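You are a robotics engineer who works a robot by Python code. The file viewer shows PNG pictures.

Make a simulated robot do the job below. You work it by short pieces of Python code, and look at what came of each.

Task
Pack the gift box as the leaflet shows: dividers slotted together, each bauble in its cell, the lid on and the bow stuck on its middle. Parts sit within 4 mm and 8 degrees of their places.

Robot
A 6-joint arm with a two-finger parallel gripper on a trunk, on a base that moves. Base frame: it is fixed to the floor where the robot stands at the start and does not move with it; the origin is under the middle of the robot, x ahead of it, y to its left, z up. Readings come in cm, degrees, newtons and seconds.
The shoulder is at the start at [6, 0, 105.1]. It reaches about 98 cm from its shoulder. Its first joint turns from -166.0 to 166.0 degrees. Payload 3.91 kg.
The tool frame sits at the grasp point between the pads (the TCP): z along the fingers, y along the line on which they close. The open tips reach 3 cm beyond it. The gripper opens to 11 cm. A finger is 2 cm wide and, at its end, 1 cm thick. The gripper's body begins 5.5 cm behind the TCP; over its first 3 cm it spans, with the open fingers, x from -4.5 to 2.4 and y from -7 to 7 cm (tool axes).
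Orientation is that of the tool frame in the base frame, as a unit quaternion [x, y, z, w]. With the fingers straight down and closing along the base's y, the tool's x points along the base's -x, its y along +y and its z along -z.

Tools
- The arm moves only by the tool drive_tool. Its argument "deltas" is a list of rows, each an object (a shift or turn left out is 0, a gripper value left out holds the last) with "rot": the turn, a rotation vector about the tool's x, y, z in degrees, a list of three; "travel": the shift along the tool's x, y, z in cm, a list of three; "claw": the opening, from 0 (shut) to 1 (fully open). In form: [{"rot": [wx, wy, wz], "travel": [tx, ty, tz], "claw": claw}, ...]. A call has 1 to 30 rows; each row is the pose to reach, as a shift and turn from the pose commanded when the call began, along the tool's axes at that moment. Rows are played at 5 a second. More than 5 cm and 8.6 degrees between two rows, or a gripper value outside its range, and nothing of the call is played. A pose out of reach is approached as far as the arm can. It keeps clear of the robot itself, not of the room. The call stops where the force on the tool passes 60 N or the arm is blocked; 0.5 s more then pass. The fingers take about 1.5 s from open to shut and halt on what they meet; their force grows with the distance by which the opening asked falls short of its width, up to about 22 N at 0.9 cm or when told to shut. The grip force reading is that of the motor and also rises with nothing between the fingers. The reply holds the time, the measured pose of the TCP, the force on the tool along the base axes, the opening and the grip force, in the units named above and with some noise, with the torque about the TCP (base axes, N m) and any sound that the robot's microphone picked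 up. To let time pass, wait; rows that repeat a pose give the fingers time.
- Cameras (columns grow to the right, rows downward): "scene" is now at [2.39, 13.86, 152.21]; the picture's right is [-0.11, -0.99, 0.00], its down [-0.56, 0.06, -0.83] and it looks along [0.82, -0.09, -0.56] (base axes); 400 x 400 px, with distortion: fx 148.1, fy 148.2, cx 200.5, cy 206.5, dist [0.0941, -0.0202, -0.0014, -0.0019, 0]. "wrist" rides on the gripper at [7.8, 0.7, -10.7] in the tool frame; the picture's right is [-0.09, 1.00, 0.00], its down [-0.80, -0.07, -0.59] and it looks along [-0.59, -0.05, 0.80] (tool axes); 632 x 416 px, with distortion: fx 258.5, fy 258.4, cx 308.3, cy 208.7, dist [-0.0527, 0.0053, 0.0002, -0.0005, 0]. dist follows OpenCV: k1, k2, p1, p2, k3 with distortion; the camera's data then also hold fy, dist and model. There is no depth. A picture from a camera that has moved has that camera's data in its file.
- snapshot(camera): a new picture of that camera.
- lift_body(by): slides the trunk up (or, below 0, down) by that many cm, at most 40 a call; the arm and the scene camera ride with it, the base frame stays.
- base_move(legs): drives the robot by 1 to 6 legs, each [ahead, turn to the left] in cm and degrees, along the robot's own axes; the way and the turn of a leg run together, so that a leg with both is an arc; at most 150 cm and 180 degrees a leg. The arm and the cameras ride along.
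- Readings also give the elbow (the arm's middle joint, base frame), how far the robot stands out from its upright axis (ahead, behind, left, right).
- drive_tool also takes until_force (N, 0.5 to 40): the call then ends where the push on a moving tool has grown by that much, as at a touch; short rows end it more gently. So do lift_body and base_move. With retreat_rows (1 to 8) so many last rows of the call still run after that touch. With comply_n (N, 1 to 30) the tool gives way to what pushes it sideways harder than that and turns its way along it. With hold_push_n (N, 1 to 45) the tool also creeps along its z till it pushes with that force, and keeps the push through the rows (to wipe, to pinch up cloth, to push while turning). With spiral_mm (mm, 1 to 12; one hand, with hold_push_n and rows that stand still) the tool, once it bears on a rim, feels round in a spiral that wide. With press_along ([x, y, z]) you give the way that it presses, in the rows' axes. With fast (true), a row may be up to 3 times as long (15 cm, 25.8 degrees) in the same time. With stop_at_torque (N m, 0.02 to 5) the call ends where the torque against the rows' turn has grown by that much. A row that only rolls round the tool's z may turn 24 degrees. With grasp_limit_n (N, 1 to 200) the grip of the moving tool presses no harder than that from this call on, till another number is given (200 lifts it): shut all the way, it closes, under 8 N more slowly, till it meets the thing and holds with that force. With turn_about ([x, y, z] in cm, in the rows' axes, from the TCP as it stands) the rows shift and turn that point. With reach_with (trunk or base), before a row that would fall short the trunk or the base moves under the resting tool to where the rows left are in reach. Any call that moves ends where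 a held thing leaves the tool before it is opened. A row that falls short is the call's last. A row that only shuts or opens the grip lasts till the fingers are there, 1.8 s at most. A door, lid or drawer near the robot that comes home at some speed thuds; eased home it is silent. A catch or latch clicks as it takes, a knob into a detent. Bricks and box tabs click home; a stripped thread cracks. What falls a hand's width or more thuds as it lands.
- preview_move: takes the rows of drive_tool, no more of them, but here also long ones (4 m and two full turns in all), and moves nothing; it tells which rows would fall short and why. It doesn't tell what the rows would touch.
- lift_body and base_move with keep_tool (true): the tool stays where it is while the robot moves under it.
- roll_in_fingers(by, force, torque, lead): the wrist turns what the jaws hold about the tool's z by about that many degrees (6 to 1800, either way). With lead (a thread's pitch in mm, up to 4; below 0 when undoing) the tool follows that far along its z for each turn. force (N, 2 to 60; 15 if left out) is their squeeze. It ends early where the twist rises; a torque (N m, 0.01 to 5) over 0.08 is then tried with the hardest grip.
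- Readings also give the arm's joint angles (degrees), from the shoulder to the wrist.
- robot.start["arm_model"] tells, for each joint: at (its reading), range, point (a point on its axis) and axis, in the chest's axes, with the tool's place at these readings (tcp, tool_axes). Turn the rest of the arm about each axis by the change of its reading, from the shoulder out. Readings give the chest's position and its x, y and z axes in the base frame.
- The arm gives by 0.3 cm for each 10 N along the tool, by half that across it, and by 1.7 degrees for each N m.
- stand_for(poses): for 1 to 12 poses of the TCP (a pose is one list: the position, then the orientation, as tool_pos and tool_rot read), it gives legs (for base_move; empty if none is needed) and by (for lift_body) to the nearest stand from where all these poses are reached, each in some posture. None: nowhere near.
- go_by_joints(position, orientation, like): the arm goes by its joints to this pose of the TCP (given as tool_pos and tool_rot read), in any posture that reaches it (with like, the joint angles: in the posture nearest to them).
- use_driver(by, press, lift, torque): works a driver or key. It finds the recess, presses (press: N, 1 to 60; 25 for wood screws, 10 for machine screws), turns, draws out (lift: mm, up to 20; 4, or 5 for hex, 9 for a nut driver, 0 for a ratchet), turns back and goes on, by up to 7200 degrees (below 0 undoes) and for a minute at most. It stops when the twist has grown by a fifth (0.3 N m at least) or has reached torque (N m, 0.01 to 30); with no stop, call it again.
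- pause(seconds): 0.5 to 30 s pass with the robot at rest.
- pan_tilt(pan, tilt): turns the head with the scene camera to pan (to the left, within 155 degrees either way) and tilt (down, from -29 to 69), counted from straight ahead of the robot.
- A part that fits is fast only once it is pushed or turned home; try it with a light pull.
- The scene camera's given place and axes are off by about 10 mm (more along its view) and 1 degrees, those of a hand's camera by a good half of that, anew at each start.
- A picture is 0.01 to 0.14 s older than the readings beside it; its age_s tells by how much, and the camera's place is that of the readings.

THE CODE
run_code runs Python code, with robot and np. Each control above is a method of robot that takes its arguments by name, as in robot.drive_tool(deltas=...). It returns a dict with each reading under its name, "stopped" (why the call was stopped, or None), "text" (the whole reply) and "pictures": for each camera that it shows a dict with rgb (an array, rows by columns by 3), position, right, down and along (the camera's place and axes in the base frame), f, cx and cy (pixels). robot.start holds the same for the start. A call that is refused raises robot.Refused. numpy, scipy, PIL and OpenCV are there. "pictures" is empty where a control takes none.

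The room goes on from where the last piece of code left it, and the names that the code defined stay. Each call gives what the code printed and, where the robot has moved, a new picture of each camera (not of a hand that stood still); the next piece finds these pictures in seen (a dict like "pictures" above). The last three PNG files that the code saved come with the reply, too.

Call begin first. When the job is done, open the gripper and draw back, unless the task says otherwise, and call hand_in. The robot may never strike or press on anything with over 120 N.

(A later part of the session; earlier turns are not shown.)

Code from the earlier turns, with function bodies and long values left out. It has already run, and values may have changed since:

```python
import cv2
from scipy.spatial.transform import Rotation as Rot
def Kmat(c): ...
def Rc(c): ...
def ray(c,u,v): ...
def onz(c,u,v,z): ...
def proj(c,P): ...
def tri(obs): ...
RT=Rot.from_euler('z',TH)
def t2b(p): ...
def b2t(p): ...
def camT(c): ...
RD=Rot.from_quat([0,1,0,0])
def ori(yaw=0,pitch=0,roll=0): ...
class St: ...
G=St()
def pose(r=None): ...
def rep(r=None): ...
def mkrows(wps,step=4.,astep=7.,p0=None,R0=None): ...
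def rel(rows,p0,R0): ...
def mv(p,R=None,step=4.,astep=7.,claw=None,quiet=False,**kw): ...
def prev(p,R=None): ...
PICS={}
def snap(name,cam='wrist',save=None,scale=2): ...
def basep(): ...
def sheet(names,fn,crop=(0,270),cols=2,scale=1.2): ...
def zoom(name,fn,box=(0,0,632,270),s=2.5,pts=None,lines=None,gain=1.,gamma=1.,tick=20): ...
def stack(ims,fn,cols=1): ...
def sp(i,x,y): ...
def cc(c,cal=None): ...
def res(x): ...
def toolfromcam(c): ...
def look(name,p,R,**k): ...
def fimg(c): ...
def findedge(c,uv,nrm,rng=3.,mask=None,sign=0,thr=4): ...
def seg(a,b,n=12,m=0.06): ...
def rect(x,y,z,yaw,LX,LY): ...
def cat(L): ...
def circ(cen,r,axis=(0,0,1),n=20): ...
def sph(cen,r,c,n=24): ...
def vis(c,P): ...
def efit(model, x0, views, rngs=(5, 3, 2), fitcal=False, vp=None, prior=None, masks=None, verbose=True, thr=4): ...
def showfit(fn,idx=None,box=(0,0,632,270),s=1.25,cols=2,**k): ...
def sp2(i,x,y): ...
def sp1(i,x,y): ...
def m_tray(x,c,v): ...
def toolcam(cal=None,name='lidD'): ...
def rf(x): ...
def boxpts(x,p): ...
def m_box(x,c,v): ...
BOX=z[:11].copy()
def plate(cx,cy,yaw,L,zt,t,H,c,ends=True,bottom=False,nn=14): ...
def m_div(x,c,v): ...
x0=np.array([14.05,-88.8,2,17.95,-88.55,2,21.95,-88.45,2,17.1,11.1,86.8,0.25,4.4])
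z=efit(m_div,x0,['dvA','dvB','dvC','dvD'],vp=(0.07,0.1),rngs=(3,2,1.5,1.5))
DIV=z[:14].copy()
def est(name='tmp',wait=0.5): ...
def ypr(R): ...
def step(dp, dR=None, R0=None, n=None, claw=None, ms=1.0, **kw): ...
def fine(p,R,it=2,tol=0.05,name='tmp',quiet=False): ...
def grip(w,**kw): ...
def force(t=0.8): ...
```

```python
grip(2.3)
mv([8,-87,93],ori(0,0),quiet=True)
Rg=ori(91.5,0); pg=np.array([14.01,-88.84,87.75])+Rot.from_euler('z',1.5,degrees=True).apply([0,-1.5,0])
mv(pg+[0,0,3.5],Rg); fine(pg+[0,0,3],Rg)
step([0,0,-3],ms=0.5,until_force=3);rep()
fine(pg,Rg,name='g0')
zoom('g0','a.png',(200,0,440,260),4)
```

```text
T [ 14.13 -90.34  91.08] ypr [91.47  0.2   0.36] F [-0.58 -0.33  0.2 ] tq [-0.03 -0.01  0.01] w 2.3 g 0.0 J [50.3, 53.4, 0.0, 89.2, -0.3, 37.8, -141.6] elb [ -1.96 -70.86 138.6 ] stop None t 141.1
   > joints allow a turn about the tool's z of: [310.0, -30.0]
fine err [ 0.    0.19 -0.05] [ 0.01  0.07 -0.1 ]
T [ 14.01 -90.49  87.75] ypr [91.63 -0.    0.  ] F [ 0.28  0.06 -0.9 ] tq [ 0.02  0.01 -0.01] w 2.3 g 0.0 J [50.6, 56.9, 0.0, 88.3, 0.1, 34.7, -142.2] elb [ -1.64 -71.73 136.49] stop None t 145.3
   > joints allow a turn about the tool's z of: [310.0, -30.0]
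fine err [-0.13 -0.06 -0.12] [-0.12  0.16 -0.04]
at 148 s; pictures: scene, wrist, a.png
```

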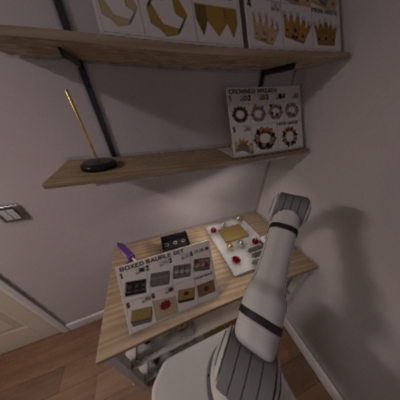

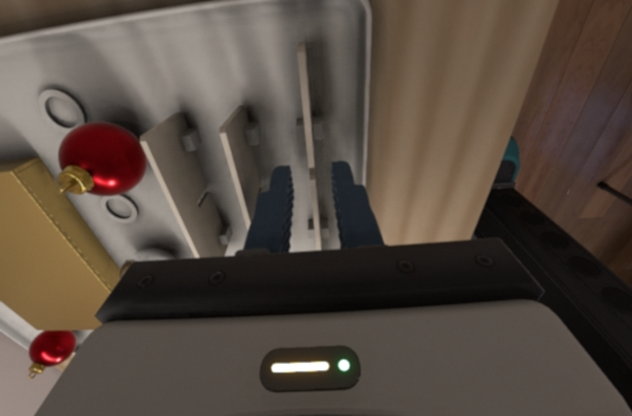

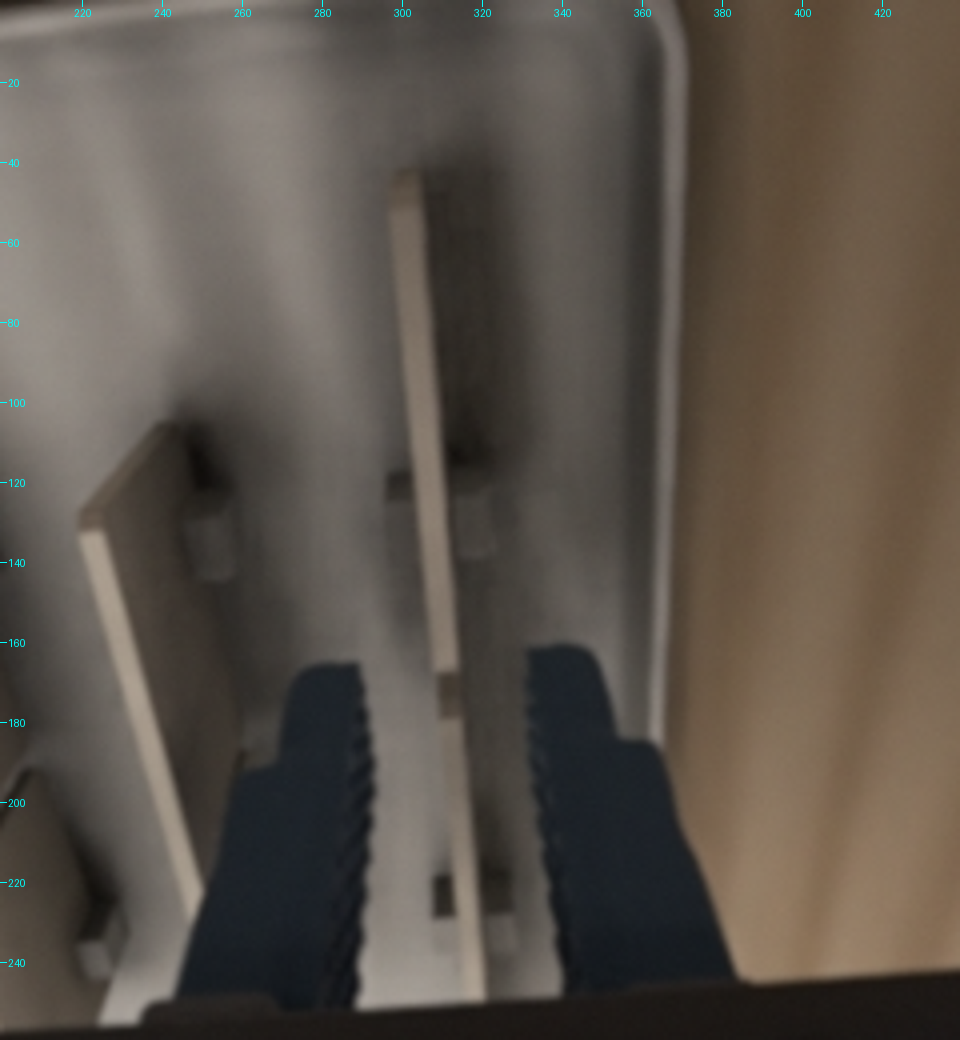

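```python
grip(0,grasp_limit_n=16);rep(); print(force())
q,S=est('g1'); print(q,ypr(S))
step([0,0,2],ms=0.3,until_force=6);rep()
step([0,0,6],ms=1.5);print(force());snap('g2')
stack([zoom(n,None,(230,0,400,260),4) for n in('g1','g2')],'a.png',2)
```

```text
T [ 14.03 -90.41  87.79] ypr [91.53  0.05 -0.1 ] F [ 0.89  0.25 -0.2 ] tq [ 0.02 -0.01 -0.04] w 0.2 g 22.1 J [50.5, 56.9, 0.0, 88.5, 0.1, 34.6, -142.0] elb [ -1.14 -71.45 136.44] stop None t 149.0
   > mean force: [-0.1, -0.03, 0.11]
   > joints allow a turn about the tool's z of: [310.0, -30.0]
[0.27 0.39 0.15]
[ 14.11 -90.36  87.82] [91.54  0.08 -0.13]
T [ 14.14 -90.43  89.83] ypr [91.53  0.05 -0.1 ] F [-0.08  0.78  0.9 ] tq [0.02 0.02 0.  ] w 0.21 g 13.5 J [50.5, 54.7, 0.0, 89.0, 0.1, 36.3, -142.0] elb [ -1.88 -71.14 137.93] stop None t 152.2
   > joints allow a turn about the tool's z of: [310.0, -30.0]
[-0.08 -0.09 -0.24]
at 154 s; pictures: scene, wrist, a.png
```

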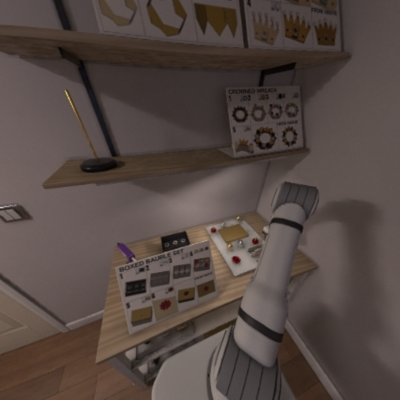

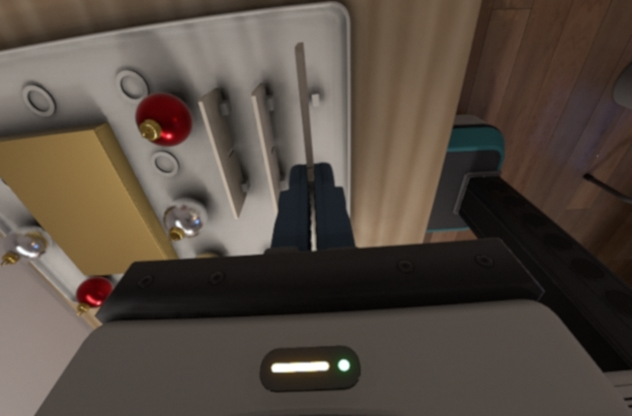

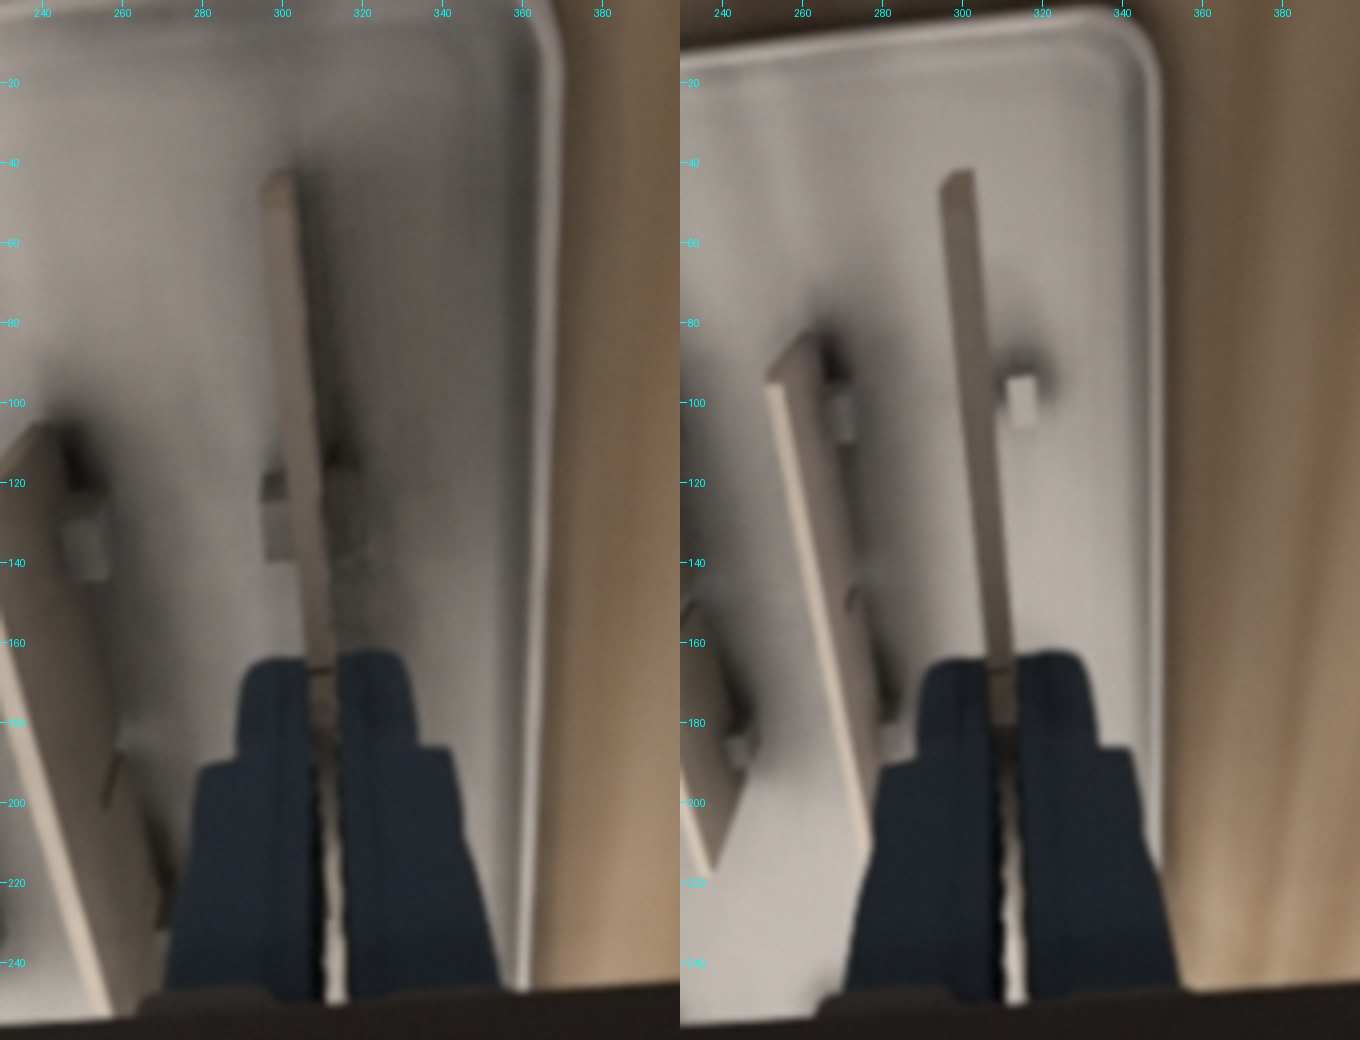

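```python
tc=toolcam()
print('end bottom',onz(tc,300.3,41.8,5.55),'top edge',onz(tc,298.3,50,1.05),onz(tc,309.5,166,1.05))
def gmask(w,extra=None):
    m=np.ones((416,632),np.uint8)
    cv2.fillPoly(m,[np.array([(0,416),(90,300),(108,258),(135,256),(500,234),(520,234),(546,290),(632,400),(632,416)])],0)
    tc=toolcam()
    for s in(-1,1):
        P=[[x,s*(w/2+y),z] for x in(-1.05,1.05) for y,z in[(0,3.05),(1.05,3.05),(1.6,0.3),(0,-5.5),(2.0,-5.5)]]
        cv2.fillConvexPoly(m,cv2.convexHull(proj(tc,P).astype(np.int32)),0)
    if extra is not None: cv2.fillConvexPoly(m,cv2.convexHull(proj(tc,extra).astype(np.int32)),0)
    return cv2.erode(m,np.ones((9,9),np.uint8),borderValue=0)
def fitbox(name,mask,rngs=(6,3,2),x0=None,verbose=False):
    # box pose from one picture: x,y,yaw,dz with the known sizes
    def m(x,c,v):
        b=BOX.copy();b[:3]=x[:3];b[3]+=x[3];b[6]+=x[3];return m_box(b,c,v)
    z=efit(m,np.r_[BOX[:3] if x0 is None else x0,0],[name],rngs=rngs,masks={name:mask},verbose=verbose,prior=np.array([3,3,10,0.2]))
    return z
HELD=[[x,y,z] for x in(-10,7.1) for y in(-.15,.15) for z in(1,5.6)]
mv([22,-84,98],ori(90,0),quiet=True); mv([40,-66,97],ori(90,0),quiet=True)
Rb=ori(90+BOX[2],0); pb=boxpts(BOX,[0,-1.5,0])
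mv(pb+[0,0,96],Rb); q,S=fine(pb+[0,0,94.6],Rb,name='i0')
z=fitbox('i0',gmask(0.3,HELD),verbose=True)
showfit('a.png',box=(160,0,480,260),s=4,cols=1,gamma=.7)
```

```text
end bottom [6.95 0.   5.55] top edge [6.85 0.02 1.05] [1.76 0.03 1.05]
T [ 43.75 -40.87  95.98] ypr [88.91  0.09  0.31] F [ 0.22 -0.39  0.2 ] tq [ 0.02 -0.    0.01] w 0.21 g 13.3 J [-2.8, 58.5, 0.0, 68.2, 0.1, 53.6, -86.0] elb [ 12.04 -42.37 135.83] stop None t 159.0
   > joints allow a turn about the tool's z of: [250.0, -80.0]
fine err [0.05 0.06 0.06] [-0.13 -0.23  0.16]
n 125 median px 0.09 x [ 43.67 -39.28  -1.25  -0.02] sd [0.01 0.01 0.08 0.02]
at 162 s; pictures: scene, wrist, a.png
```

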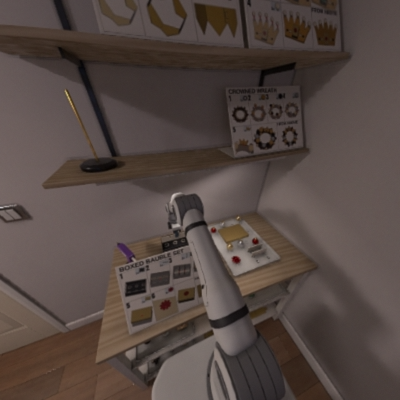

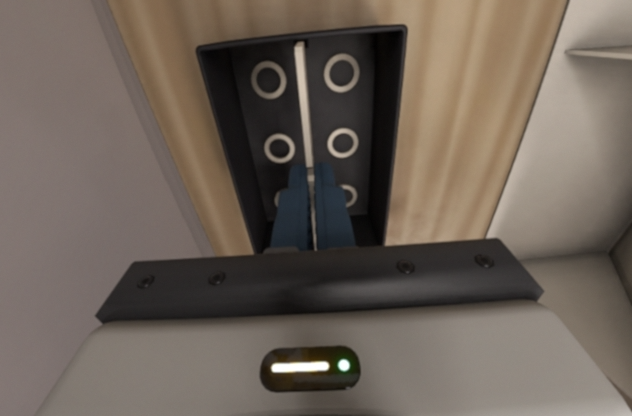

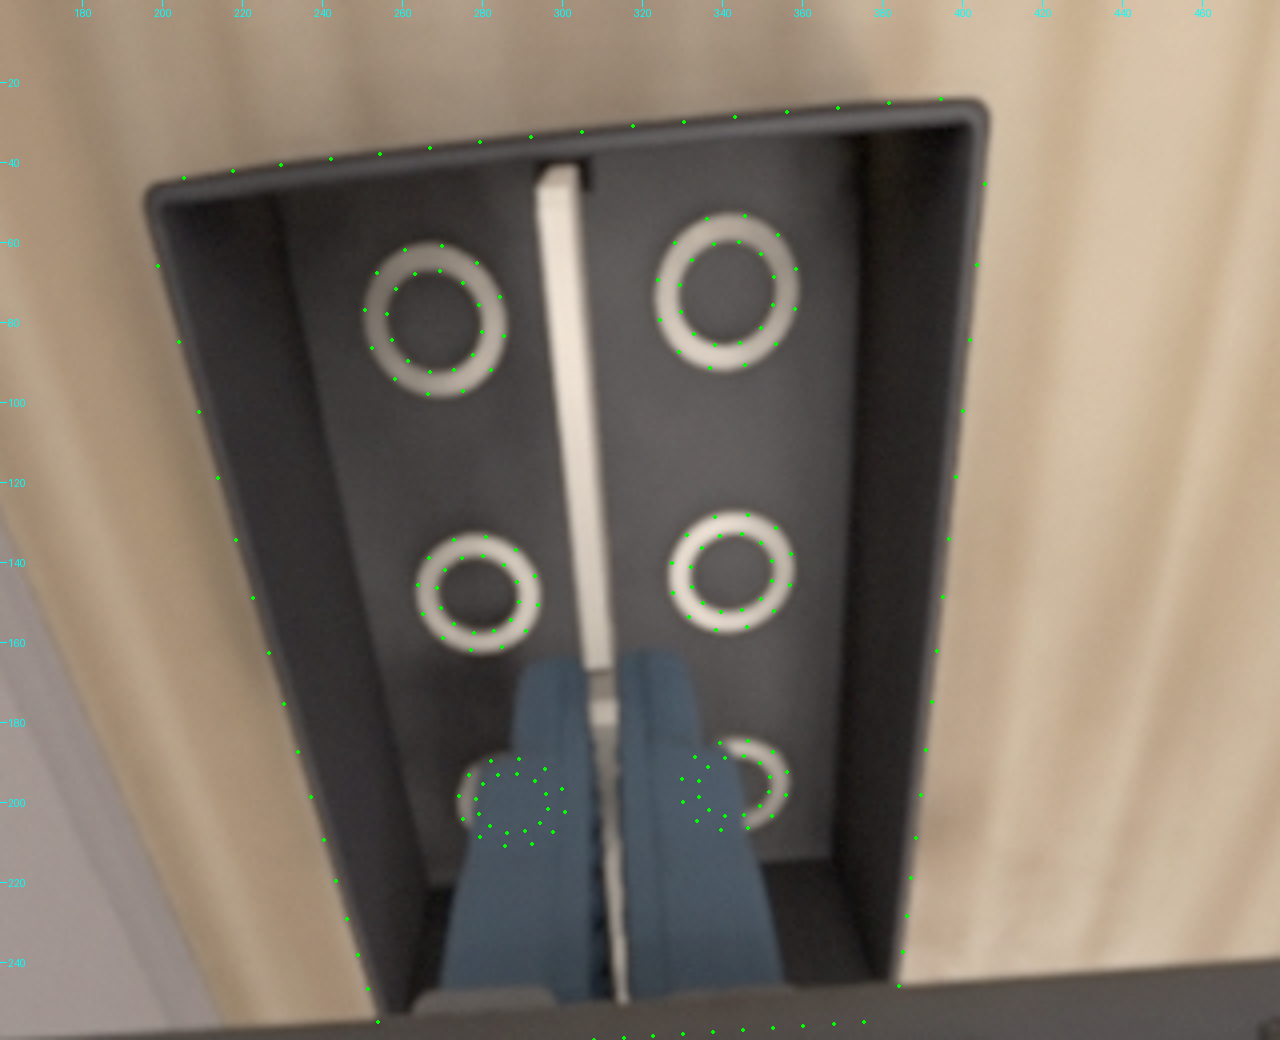

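```python
def inbox(name,z,Pt):
    p,R=toolfromcam(PICS[name]); W=p+R.apply(Pt)
    return Rot.from_euler('z',-z[2],degrees=True).apply(W-[z[0],z[1],z[3]])
ENDS=np.array([[6.98,0.01,5.55],[-10.04,0.02,5.55]])
print(inbox('i0',z,ENDS))
e=inbox('i0',z,ENDS).mean(0)
step([-e[0],-e[1],0]); 
step([0,0,-2.2],ms=0.15,until_force=2);rep()
q,S=est('i1'); z=fitbox('i1',gmask(0.3,HELD),verbose=True);print(inbox('i1',z,ENDS),ypr(S))
zoom('i1','a.png',(260,15,340,75),12,gamma=.55,tick=5)
```

```text
[[-0.07 -8.49 89.  ]
 [-0.09  8.53 89.02]]
T [ 43.51 -40.83  92.4 ] ypr [88.76  0.15  0.21] F [ 0.67  0.28 -0.2 ] tq [ 0.    0.02 -0.03] w 0.21 g 13.8 J [-2.8, 61.4, 0.0, 68.3, 0.1, 50.5, -86.1] elb [ 12.77 -42.6  133.61] stop None t 165.7
   > joints allow a turn about the tool's z of: [250.0, -80.0]
n 113 median px 0.09 x [ 43.58 -39.33  -1.13   0.03] sd [0.01 0.01 0.08 0.02]
[[-0.01 -8.5  86.89]
 [-0.03  8.52 86.9 ]] [88.83  0.09  0.23]
at 166 s; pictures: scene, wrist, a.png
```

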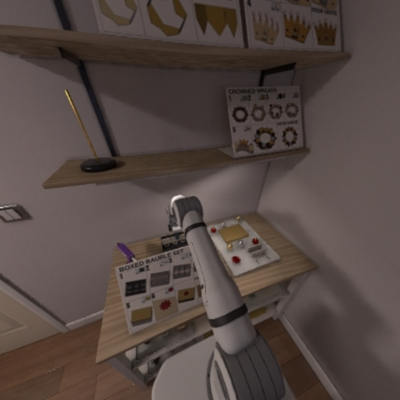

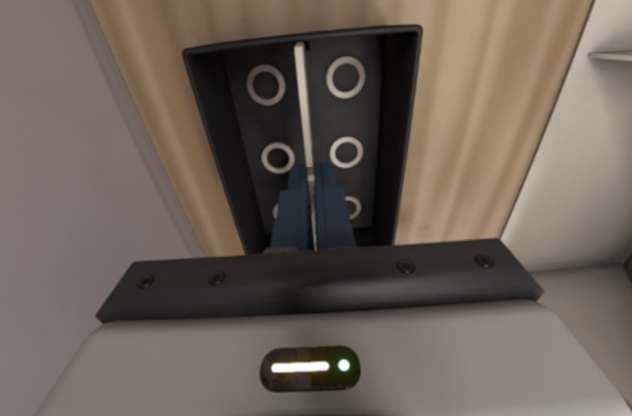

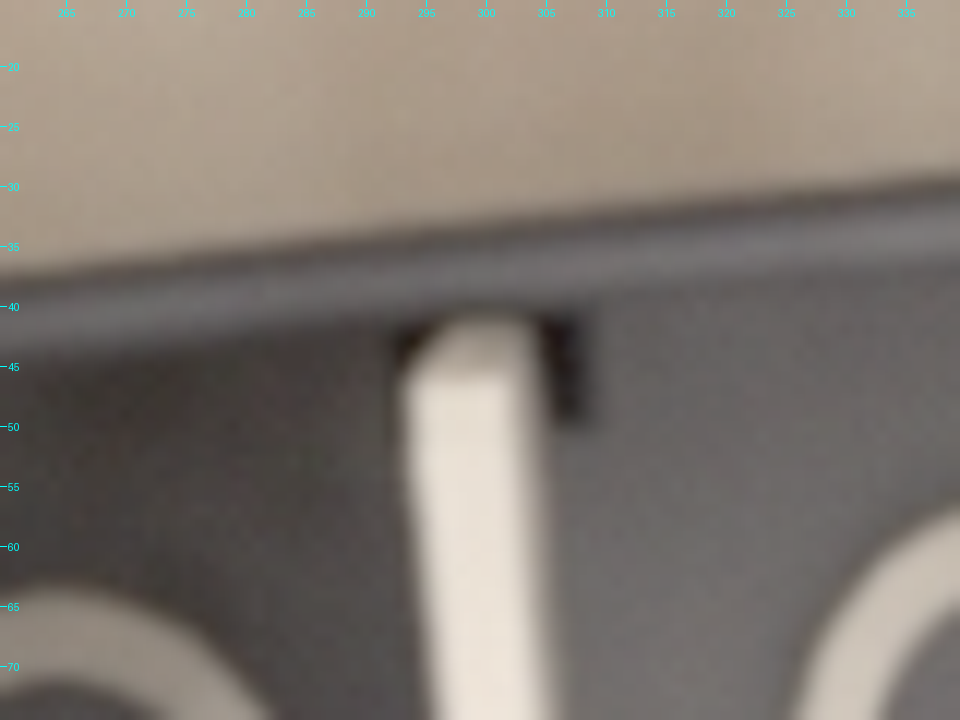

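```python
step([0.02,0,-2.5],ms=0.15,until_force=2.5);rep()
q,S=est('i2'); z=fitbox('i2',gmask(0.3,HELD),verbose=True);print(inbox('i2',z,ENDS),ypr(S),force())
if not G.last['stopped'] and q[2]<90.2:
    step([0,0,-2.5],ms=0.12,until_force=2.5);rep()
    q,S=est('i3'); z=fitbox('i3',gmask(0.3,HELD),verbose=True);print(inbox('i3',z,ENDS),ypr(S),force())
zoom(snap('i3'),'a.png',(260,15,340,75),12,gamma=.55,tick=5)
```

```text
T [ 43.66 -40.9   89.88] ypr [89.01  0.04  0.41] F [-0.58  0.39 -0.3 ] tq [-0.02  0.02  0.04] w 0.21 g 13.7 J [-2.8, 64.0, 0.0, 67.3, 0.2, 49.1, -86.2] elb [ 13.53 -42.23 132.18] stop None t 169.9
   > joints allow a turn about the tool's z of: [250.0, -80.0]
n 97 median px 0.11 x [ 43.69 -39.31  -0.95  -0.07] sd [0.01 0.01 0.08 0.01]
[[ 0.04 -8.48 84.43]
 [ 0.04  8.54 84.46]] [89.02  0.09  0.25] [-0.13  0.13 -0.12]
T [ 43.6  -40.96  87.8 ] ypr [89.01 -0.01  0.26] F [-0.58 -0.33  0.6 ] tq [-0.04 -0.03  0.02] w 0.21 g 13.8 J [-2.8, 66.3, 0.0, 66.2, 0.1, 47.8, -86.1] elb [ 13.93 -42.37 130.79] stop stopped in row 21: the force on the tool changed by as much as was asked; the commanded pose now lies on the row's line, as far along as the tool got t 176.1
   > joints allow a turn about the tool's z of: [250.0, -80.0]
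   > stopped in row 21: the force on the tool changed by as much as was asked; the commanded pose now lies on the row's line, as far along as the tool got
n 91 median px 0.13 x [ 43.62 -39.32  -0.97  -0.01] sd [0.01 0.01 0.08 0.01]
[[ 0.03 -8.48 82.27]
 [ 0.04  8.54 82.27]] [88.99 -0.    0.26] [-0.37  0.34  0.99]
at 177 s; pictures: scene, wrist, a.png
```

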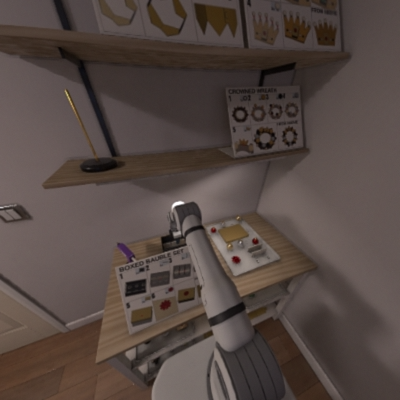

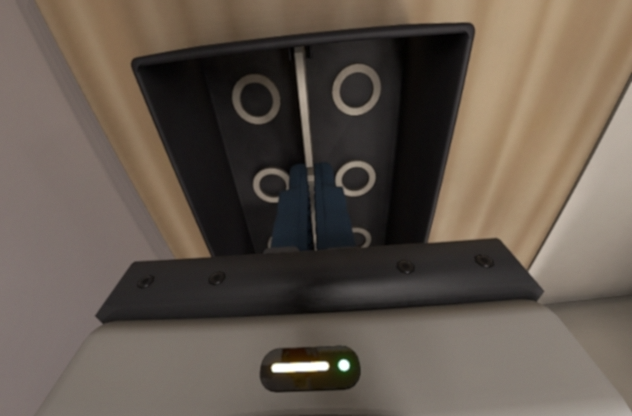

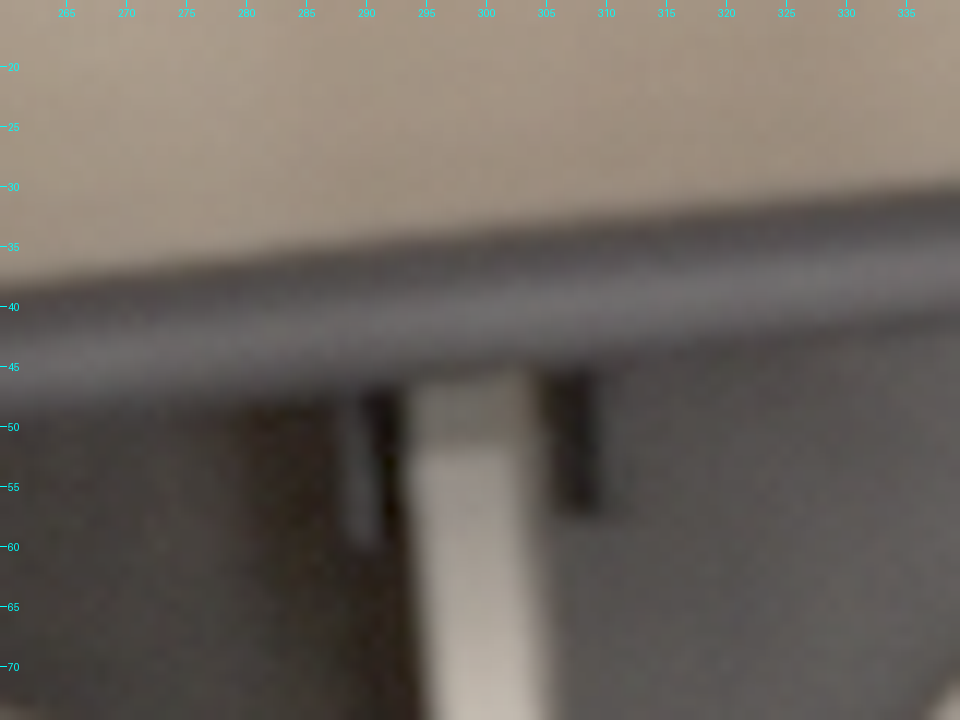

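```python
grip(1.8); step([0,0,7],ms=1.5); est('i4')
grip(2.3)
look('i5',[40.5,-39.3,95],ori(0,0))
z=fitbox('i5',gmask(2.3),verbose=True)
zoom('i4','b.png',(160,0,480,260),3,gamma=.7)
zoom('i5','a.png',(160,60,480,260),4,gamma=.7)
```

```text
T [ 40.56 -39.22  95.01] ypr [-0.14  0.14  0.08] F [0.47 0.17 0.9 ] tq [ 0.07 -0.04  0.  ] w 2.33 g 0.0 J [-4.4, 55.0, 0.0, 77.6, 0.1, 47.4, 4.5] elb [ 10.88 -41.7  137.95] stop None t 183.6
   > joints allow a turn about the tool's z of: [160.0, -170.0]
n 120 median px 0.1 x [ 43.58 -39.44  -0.94  -0.02] sd [0.01 0.01 0.09 0.02]
at 184 s; pictures: scene, wrist, b.png, a.png
```

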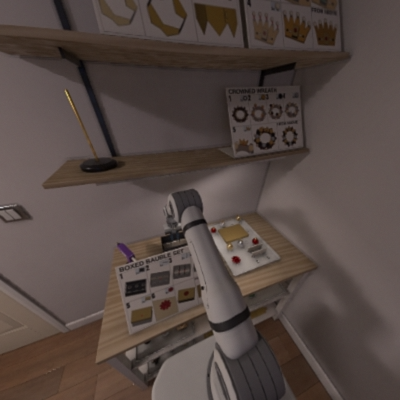

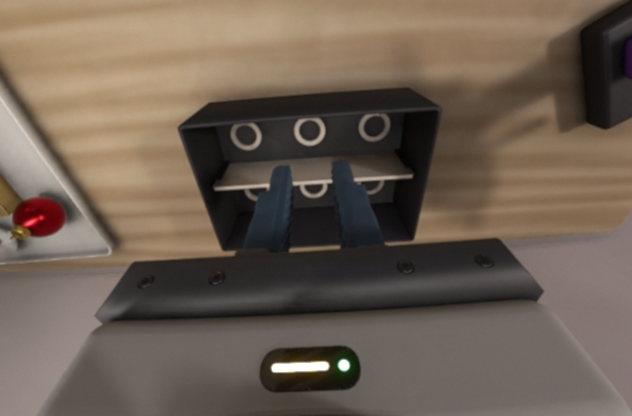

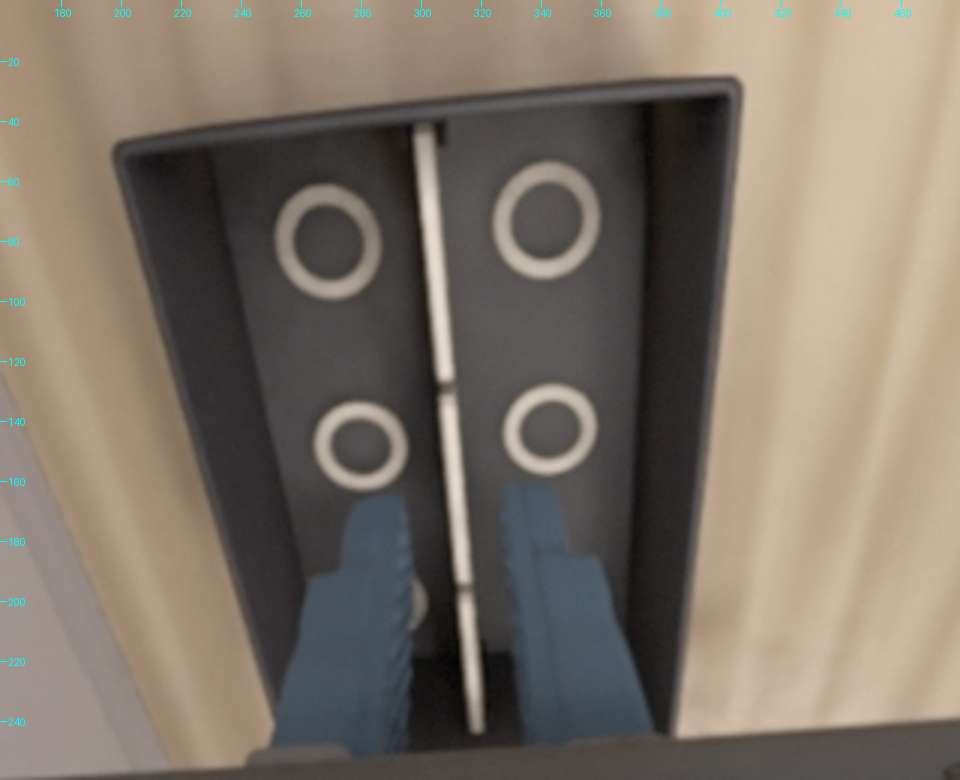

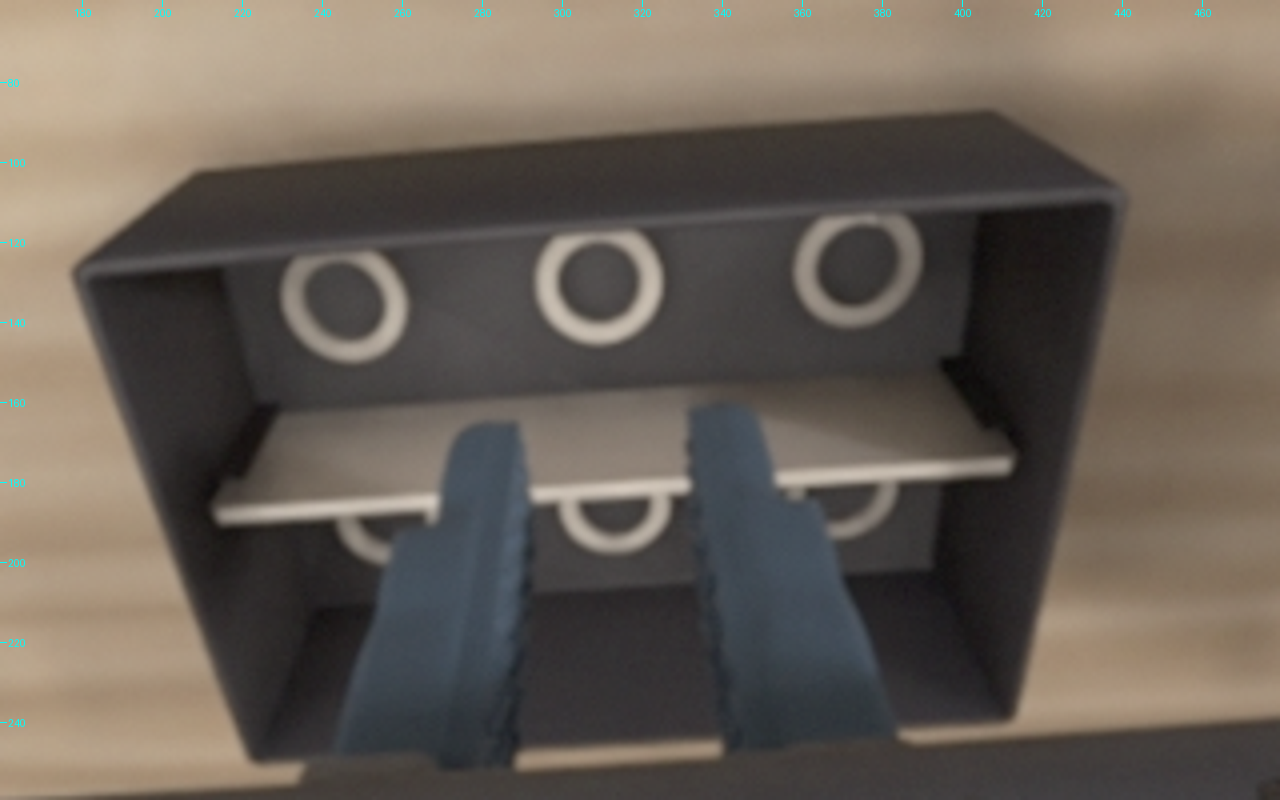

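```python
def tobox(z,W): return Rot.from_euler('z',-z[2],degrees=True).apply(np.array(W)-[z[0],z[1],z[3]])
z5=z.copy(); z4=fitbox('i4',gmask(1.8,HELD),verbose=True); c=cc('i4')
print([tobox(z4,onz(c,*uv,86.77+z4[3])) for uv in[(307.6,128.6),(313.7,195.6),(318,243)]])
c=cc('i5');print([tobox(z5,onz(c,*uv,86.77)) for uv in[(213.3,188.3),(412.7,175.3)]])
BOX[:3]=(z4[:3]+z5[:3])/2
def pickshort(i):
    cx,cy,yw=DIV[3*i:3*i+3]
    Rg=ori(90+yw,0); pg=np.array([cx,cy,87.75])+Rot.from_euler('z',yw,degrees=True).apply([0,1.85,0])
    mv([38,-66,97],ori(45,0),quiet=True)
    mv(pg+[0,0,7],Rg,quiet=True); mv(pg+[0,0,3],Rg,quiet=True); fine(pg+[0,0,3],Rg,it=1)
    step([0,0,-3],ms=0.5,until_force=3);rep()
    fine(pg,Rg,name='g0',it=1)
    zoom('g0','a.png',(200,0,440,260),4)
grip(2.0); pickshort(1)
```

```text
n 115 median px 0.07 x [ 43.73 -39.3   -1.01  -0.07] sd [0.01 0.01 0.09 0.02]
[array([ 0.08, -2.96, 86.77]), array([ 0.09,  2.85, 86.77]), array([ 0.09,  8.38, 86.77])]
[array([ 0.09, -8.46, 86.79]), array([ 0.07,  8.39, 86.79])]
fine err [-0.02 -0.04 -0.05] [-0.11  0.02  0.24]
T [ 18.03 -86.57  87.72] ypr [91.22  0.2   0.11] F [ 0.36  0.   -1.  ] tq [0.   0.   0.03] w 2.04 g 0.1 J [45.3, 56.9, 0.0, 88.3, 0.1, 34.9, -136.5] elb [  1.   -69.7  136.71] stop None t 193.3
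   > joints allow a turn about the tool's z of: [310.0, -30.0]
fine err [0.01 0.07 0.05] [-0.12 -0.06 -0.36]
at 195 s; pictures: scene, wrist, a.png
```

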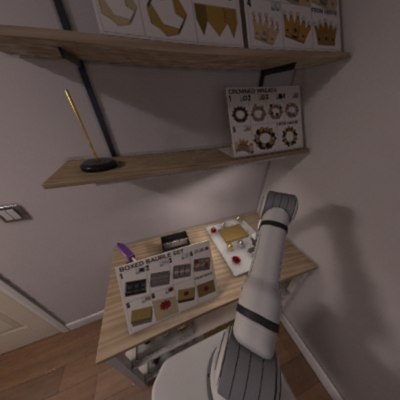

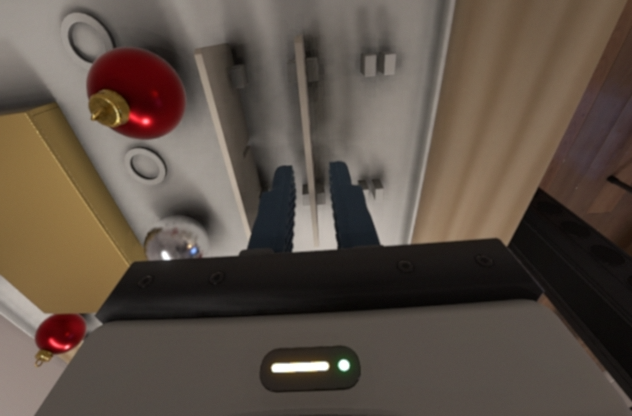

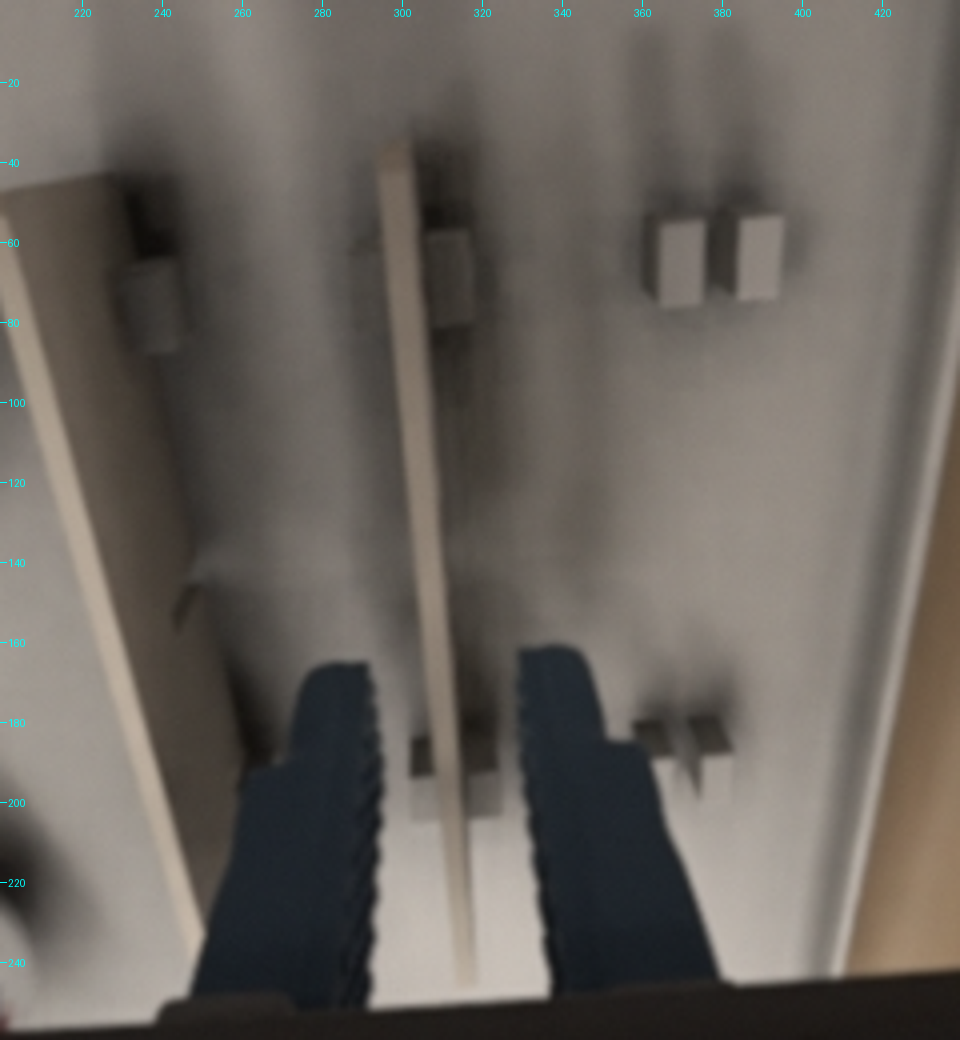

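```python
grip(0); q,S=est('g1'); print(q,ypr(S),G.last['width'])
step([0,0,2],ms=0.3,until_force=6);rep()
step([0,0,7],ms=1.5);est('g2')
mv([38,-66,97],ori(45,0),quiet=True)
Rb=ori(BOX[2],0); pb=boxpts(BOX,[1.85+.07,2.87,0])
mv(pb+[0,0,96],Rb,quiet=True); q,S=fine(pb+[0,0,94.6],Rb,name='i0')
HELD2=[[x,y,z] for x in(-4,7.6) for y in(-.15,.15) for z in(1,5.6)]
z=fitbox('i0',gmask(0.3,HELD2),verbose=True)
zoom('i0','a.png',(160,0,480,260),4,gamma=.7)
stack([zoom(n,None,(280,20,320,60),12,tick=5) for n in('g2','i0')],'b.png',2)
```

```text
[ 17.89 -86.91  87.74] [91.84  0.13  0.07] 0.28
T [ 17.85 -86.87  89.78] ypr [91.89  0.1   0.05] F [ 0.05  0.8  -0.2 ] tq [ 0.02 -0.02 -0.01] w 0.28 g 13.7 J [45.6, 54.7, 0.0, 89.0, 0.0, 36.5, -137.3] elb [  0.18 -69.26 138.04] stop None t 198.7
   > joints allow a turn about the tool's z of: [310.0, -30.0]
fine err [ 0.09 -0.11 -0.03] [ 0.22  0.05 -0.19]
n 198 median px 0.09 x [ 43.61 -39.33  -0.88   0.11] sd [0.01 0.01 0.05 0.01]
at 208 s; pictures: scene, wrist, a.png, b.png
```

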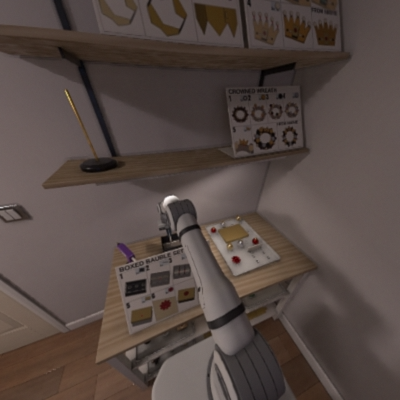

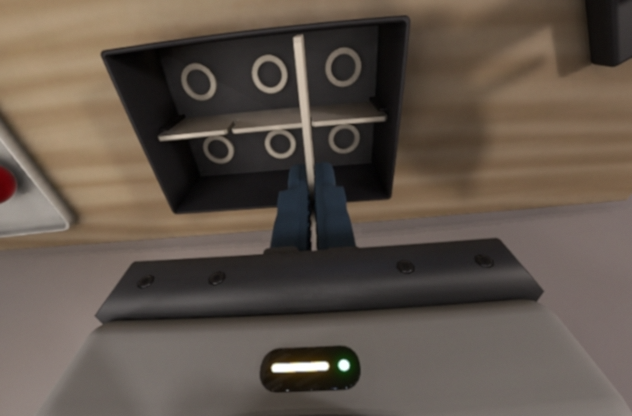

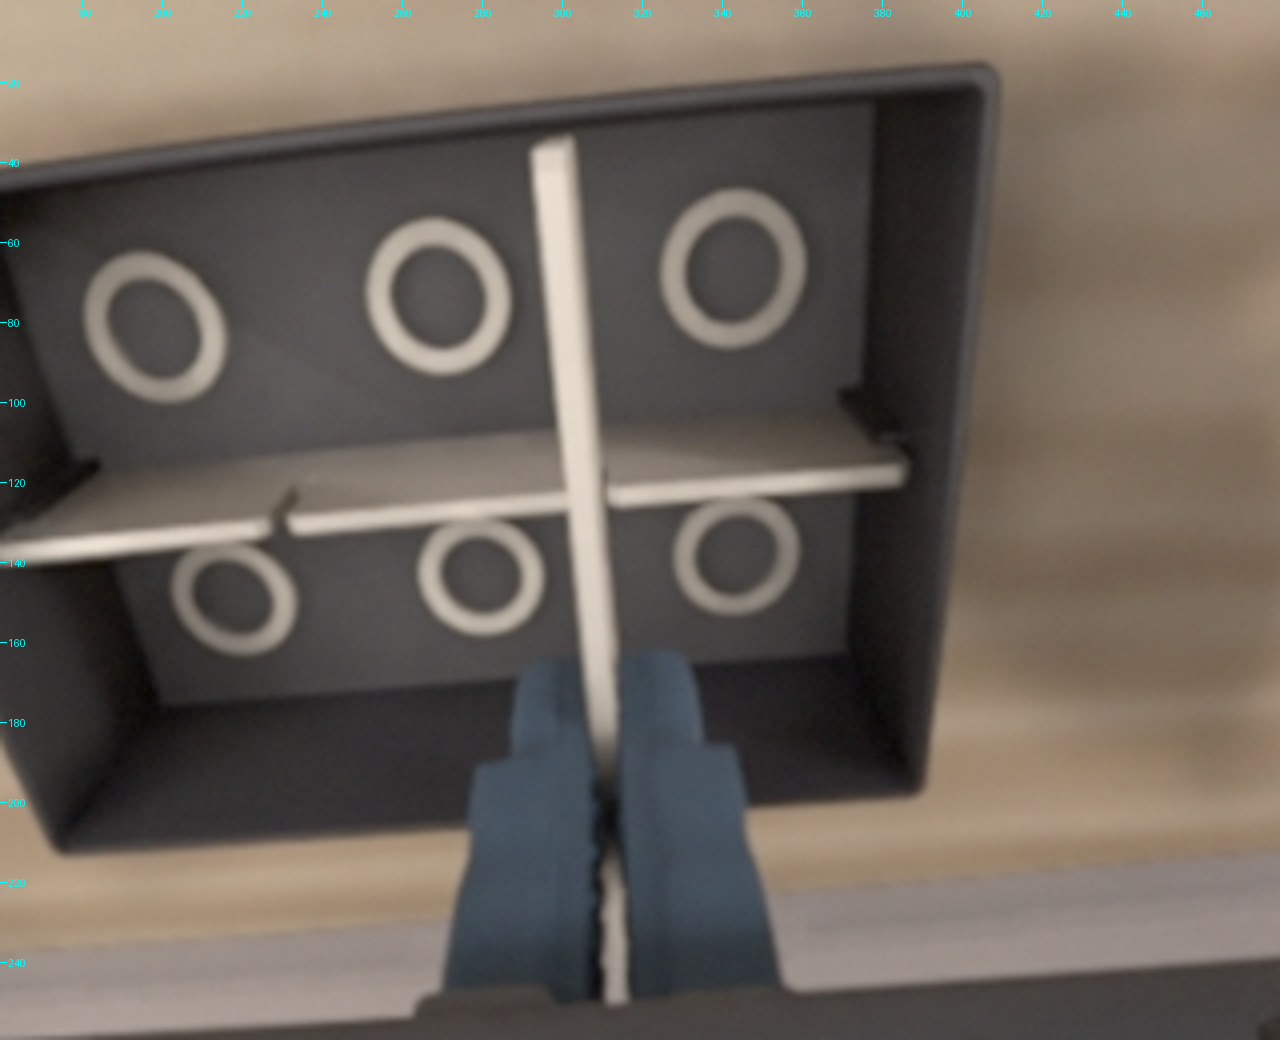

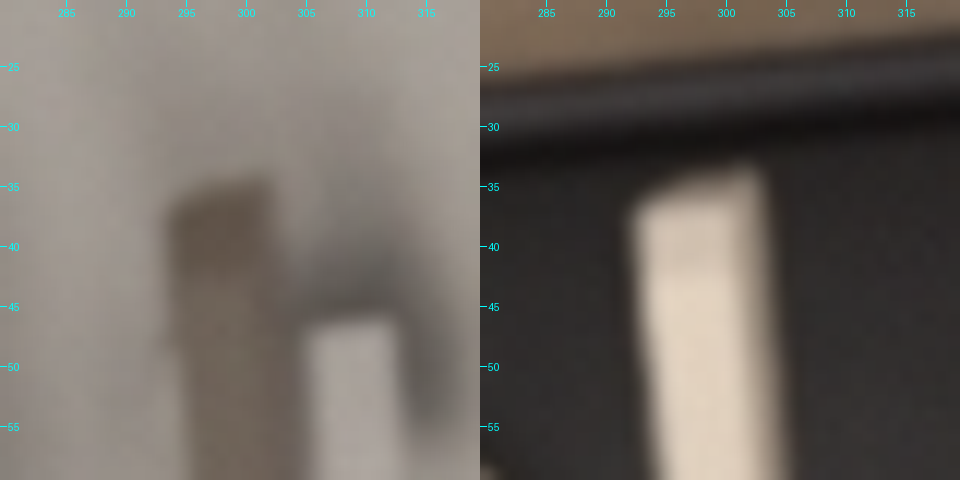

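```python
print(onz(tc,299.5,34.2,5.5))
xe=onz(tc,299.5,34.2,5.5)[0]
SL=np.array([[xe,0,5.5],[xe-5.58,0,5.5],[xe-11.16,0,5.5]])
print(inbox('i0',z,SL))
c=cc('i0');print('slot R',tobox(z,onz(c,229.5,131,86.77+z[3])),'long div',tobox(z,onz(c,290,125.6,86.77+z[3])),tobox(z,onz(c,320,123,86.77+z[3])),'slot L edge',tobox(z,onz(c,311.3,123.5,86.77+z[3])))
def align(name,z,tgt):
    e=inbox(name,z,SL)[1,:2]-tgt; return -Rot.from_euler('z',z[2],degrees=True).apply([e[0],e[1],0])
tgt=np.array([0.06,2.86])
step(align('i0',z,tgt)); step([0,0,-1.9],ms=0.15,until_force=2);rep()
q,S=est('i1'); z=fitbox('i1',gmask(0.3,HELD2),verbose=True);print(inbox('i1',z,SL),ypr(S))
zoom('i1','a.png',(260,15,350,165),7,gamma=.7,tick=10)
```

```text
[7.31 0.   5.5 ]
[[-5.5   2.87 89.07]
 [ 0.08  2.89 89.08]
 [ 5.66  2.9  89.08]]
slot R [ 0.06 -2.92 86.77] long div [ 0.06  1.54 86.77] [ 0.06  3.7  86.77] slot L edge [ 0.04  3.08 86.77]
T [ 45.67 -36.6   92.61] ypr [-0.83 -0.06 -0.22] F [-0.47 -0.53 -0.1 ] tq [0.01 0.01 0.  ] w 0.28 g 13.6 J [-6.4, 64.8, 0.0, 60.6, -0.2, 54.7, 7.4] elb [ 13.5  -39.87 131.6 ] stop None t 211.0
   > joints allow a turn about the tool's z of: [160.0, -180.0]
n 196 median px 0.11 x [ 43.83 -39.31  -1.07  -0.01] sd [0.   0.01 0.05 0.01]
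[[-5.44  2.82 87.12]
 [ 0.14  2.83 87.13]
 [ 5.72  2.85 87.13]] [-0.88 -0.03 -0.23]
at 212 s; pictures: scene, wrist, a.png
```

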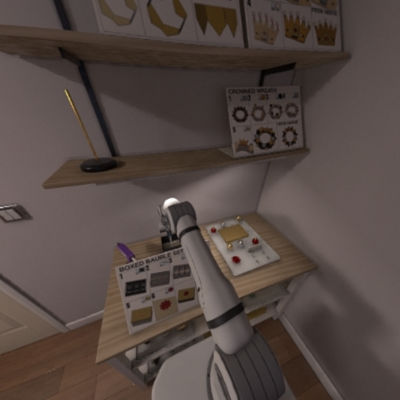

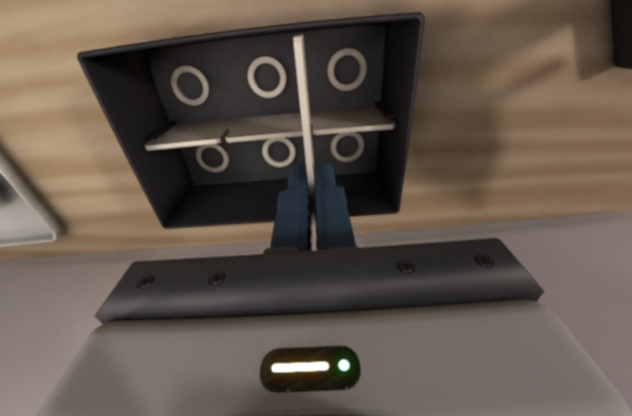

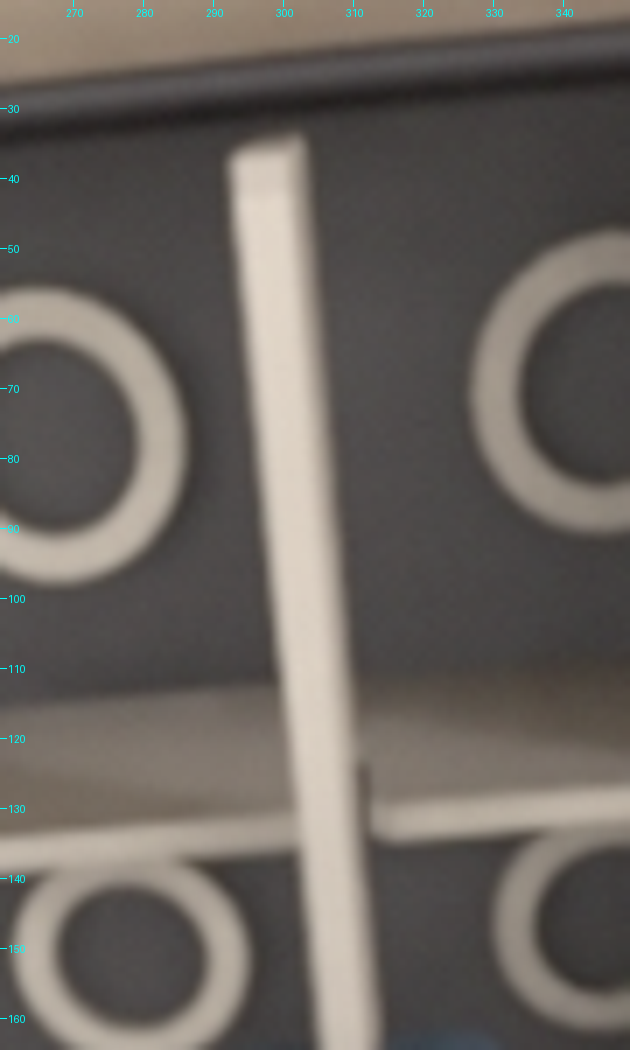

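```python
tgt=np.array([0.04,2.88])
step(align('i1',z,tgt)); step([0,0,-1.9],ms=0.15,until_force=2.5);rep(); st=G.last['stopped']
q,S=est('i2'); z=fitbox('i2',gmask(0.3,HELD2),verbose=True);print(inbox('i2',z,SL),ypr(S),force())
if not st:
    step(align('i2',z,tgt)); step([0,0,-3.3],ms=0.12,until_force=2.5);rep()
    q,S=est('i3'); z=fitbox('i3',gmask(0.3,HELD2),verbose=True);print(inbox('i3',z,SL),ypr(S),force())
zoom(snap('i3'),'a.png',(260,15,350,185),6,gamma=.7,tick=10)
```

```text
T [ 45.64 -36.53  90.75] ypr [-0.83  0.05 -0.25] F [-0.47  0.55 -0.9 ] tq [ 0.02 -0.    0.01] w 0.28 g 13.2 J [-6.4, 66.5, 0.0, 60.4, -0.2, 53.2, 7.4] elb [ 13.86 -39.84 130.3 ] stop None t 215.3
   > joints allow a turn about the tool's z of: [160.0, -180.0]
n 193 median px 0.14 x [ 43.65 -39.27  -1.04  -0.03] sd [0.   0.   0.04 0.01]
[[-5.49  2.8  85.27]
 [ 0.09  2.82 85.27]
 [ 5.67  2.83 85.27]] [-0.86  0.03 -0.23] [ 0.01  0.   -0.39]
T [ 45.63 -36.35  87.59] ypr [-0.83  0.05 -0.25] F [-0.28  1.03  2.5 ] tq [ 0.03 -0.07 -0.01] w 0.28 g 12.9 J [-6.5, 69.5, 0.0, 59.2, -0.2, 51.3, 7.6] elb [ 14.56 -39.81 128.76] stop None t 222.8
   > joints allow a turn about the tool's z of: [160.0, -180.0]
n 149 median px 0.26 x [ 43.8  -39.31  -1.03  -0.07] sd [0.   0.   0.04 0.01]
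[[-5.58  2.94 82.17]
 [-0.    2.95 82.17]
 [ 5.58  2.96 82.17]] [-0.85  0.03 -0.24] [-0.5   0.38  2.69]
at 224 s; pictures: scene, wrist, a.png
```

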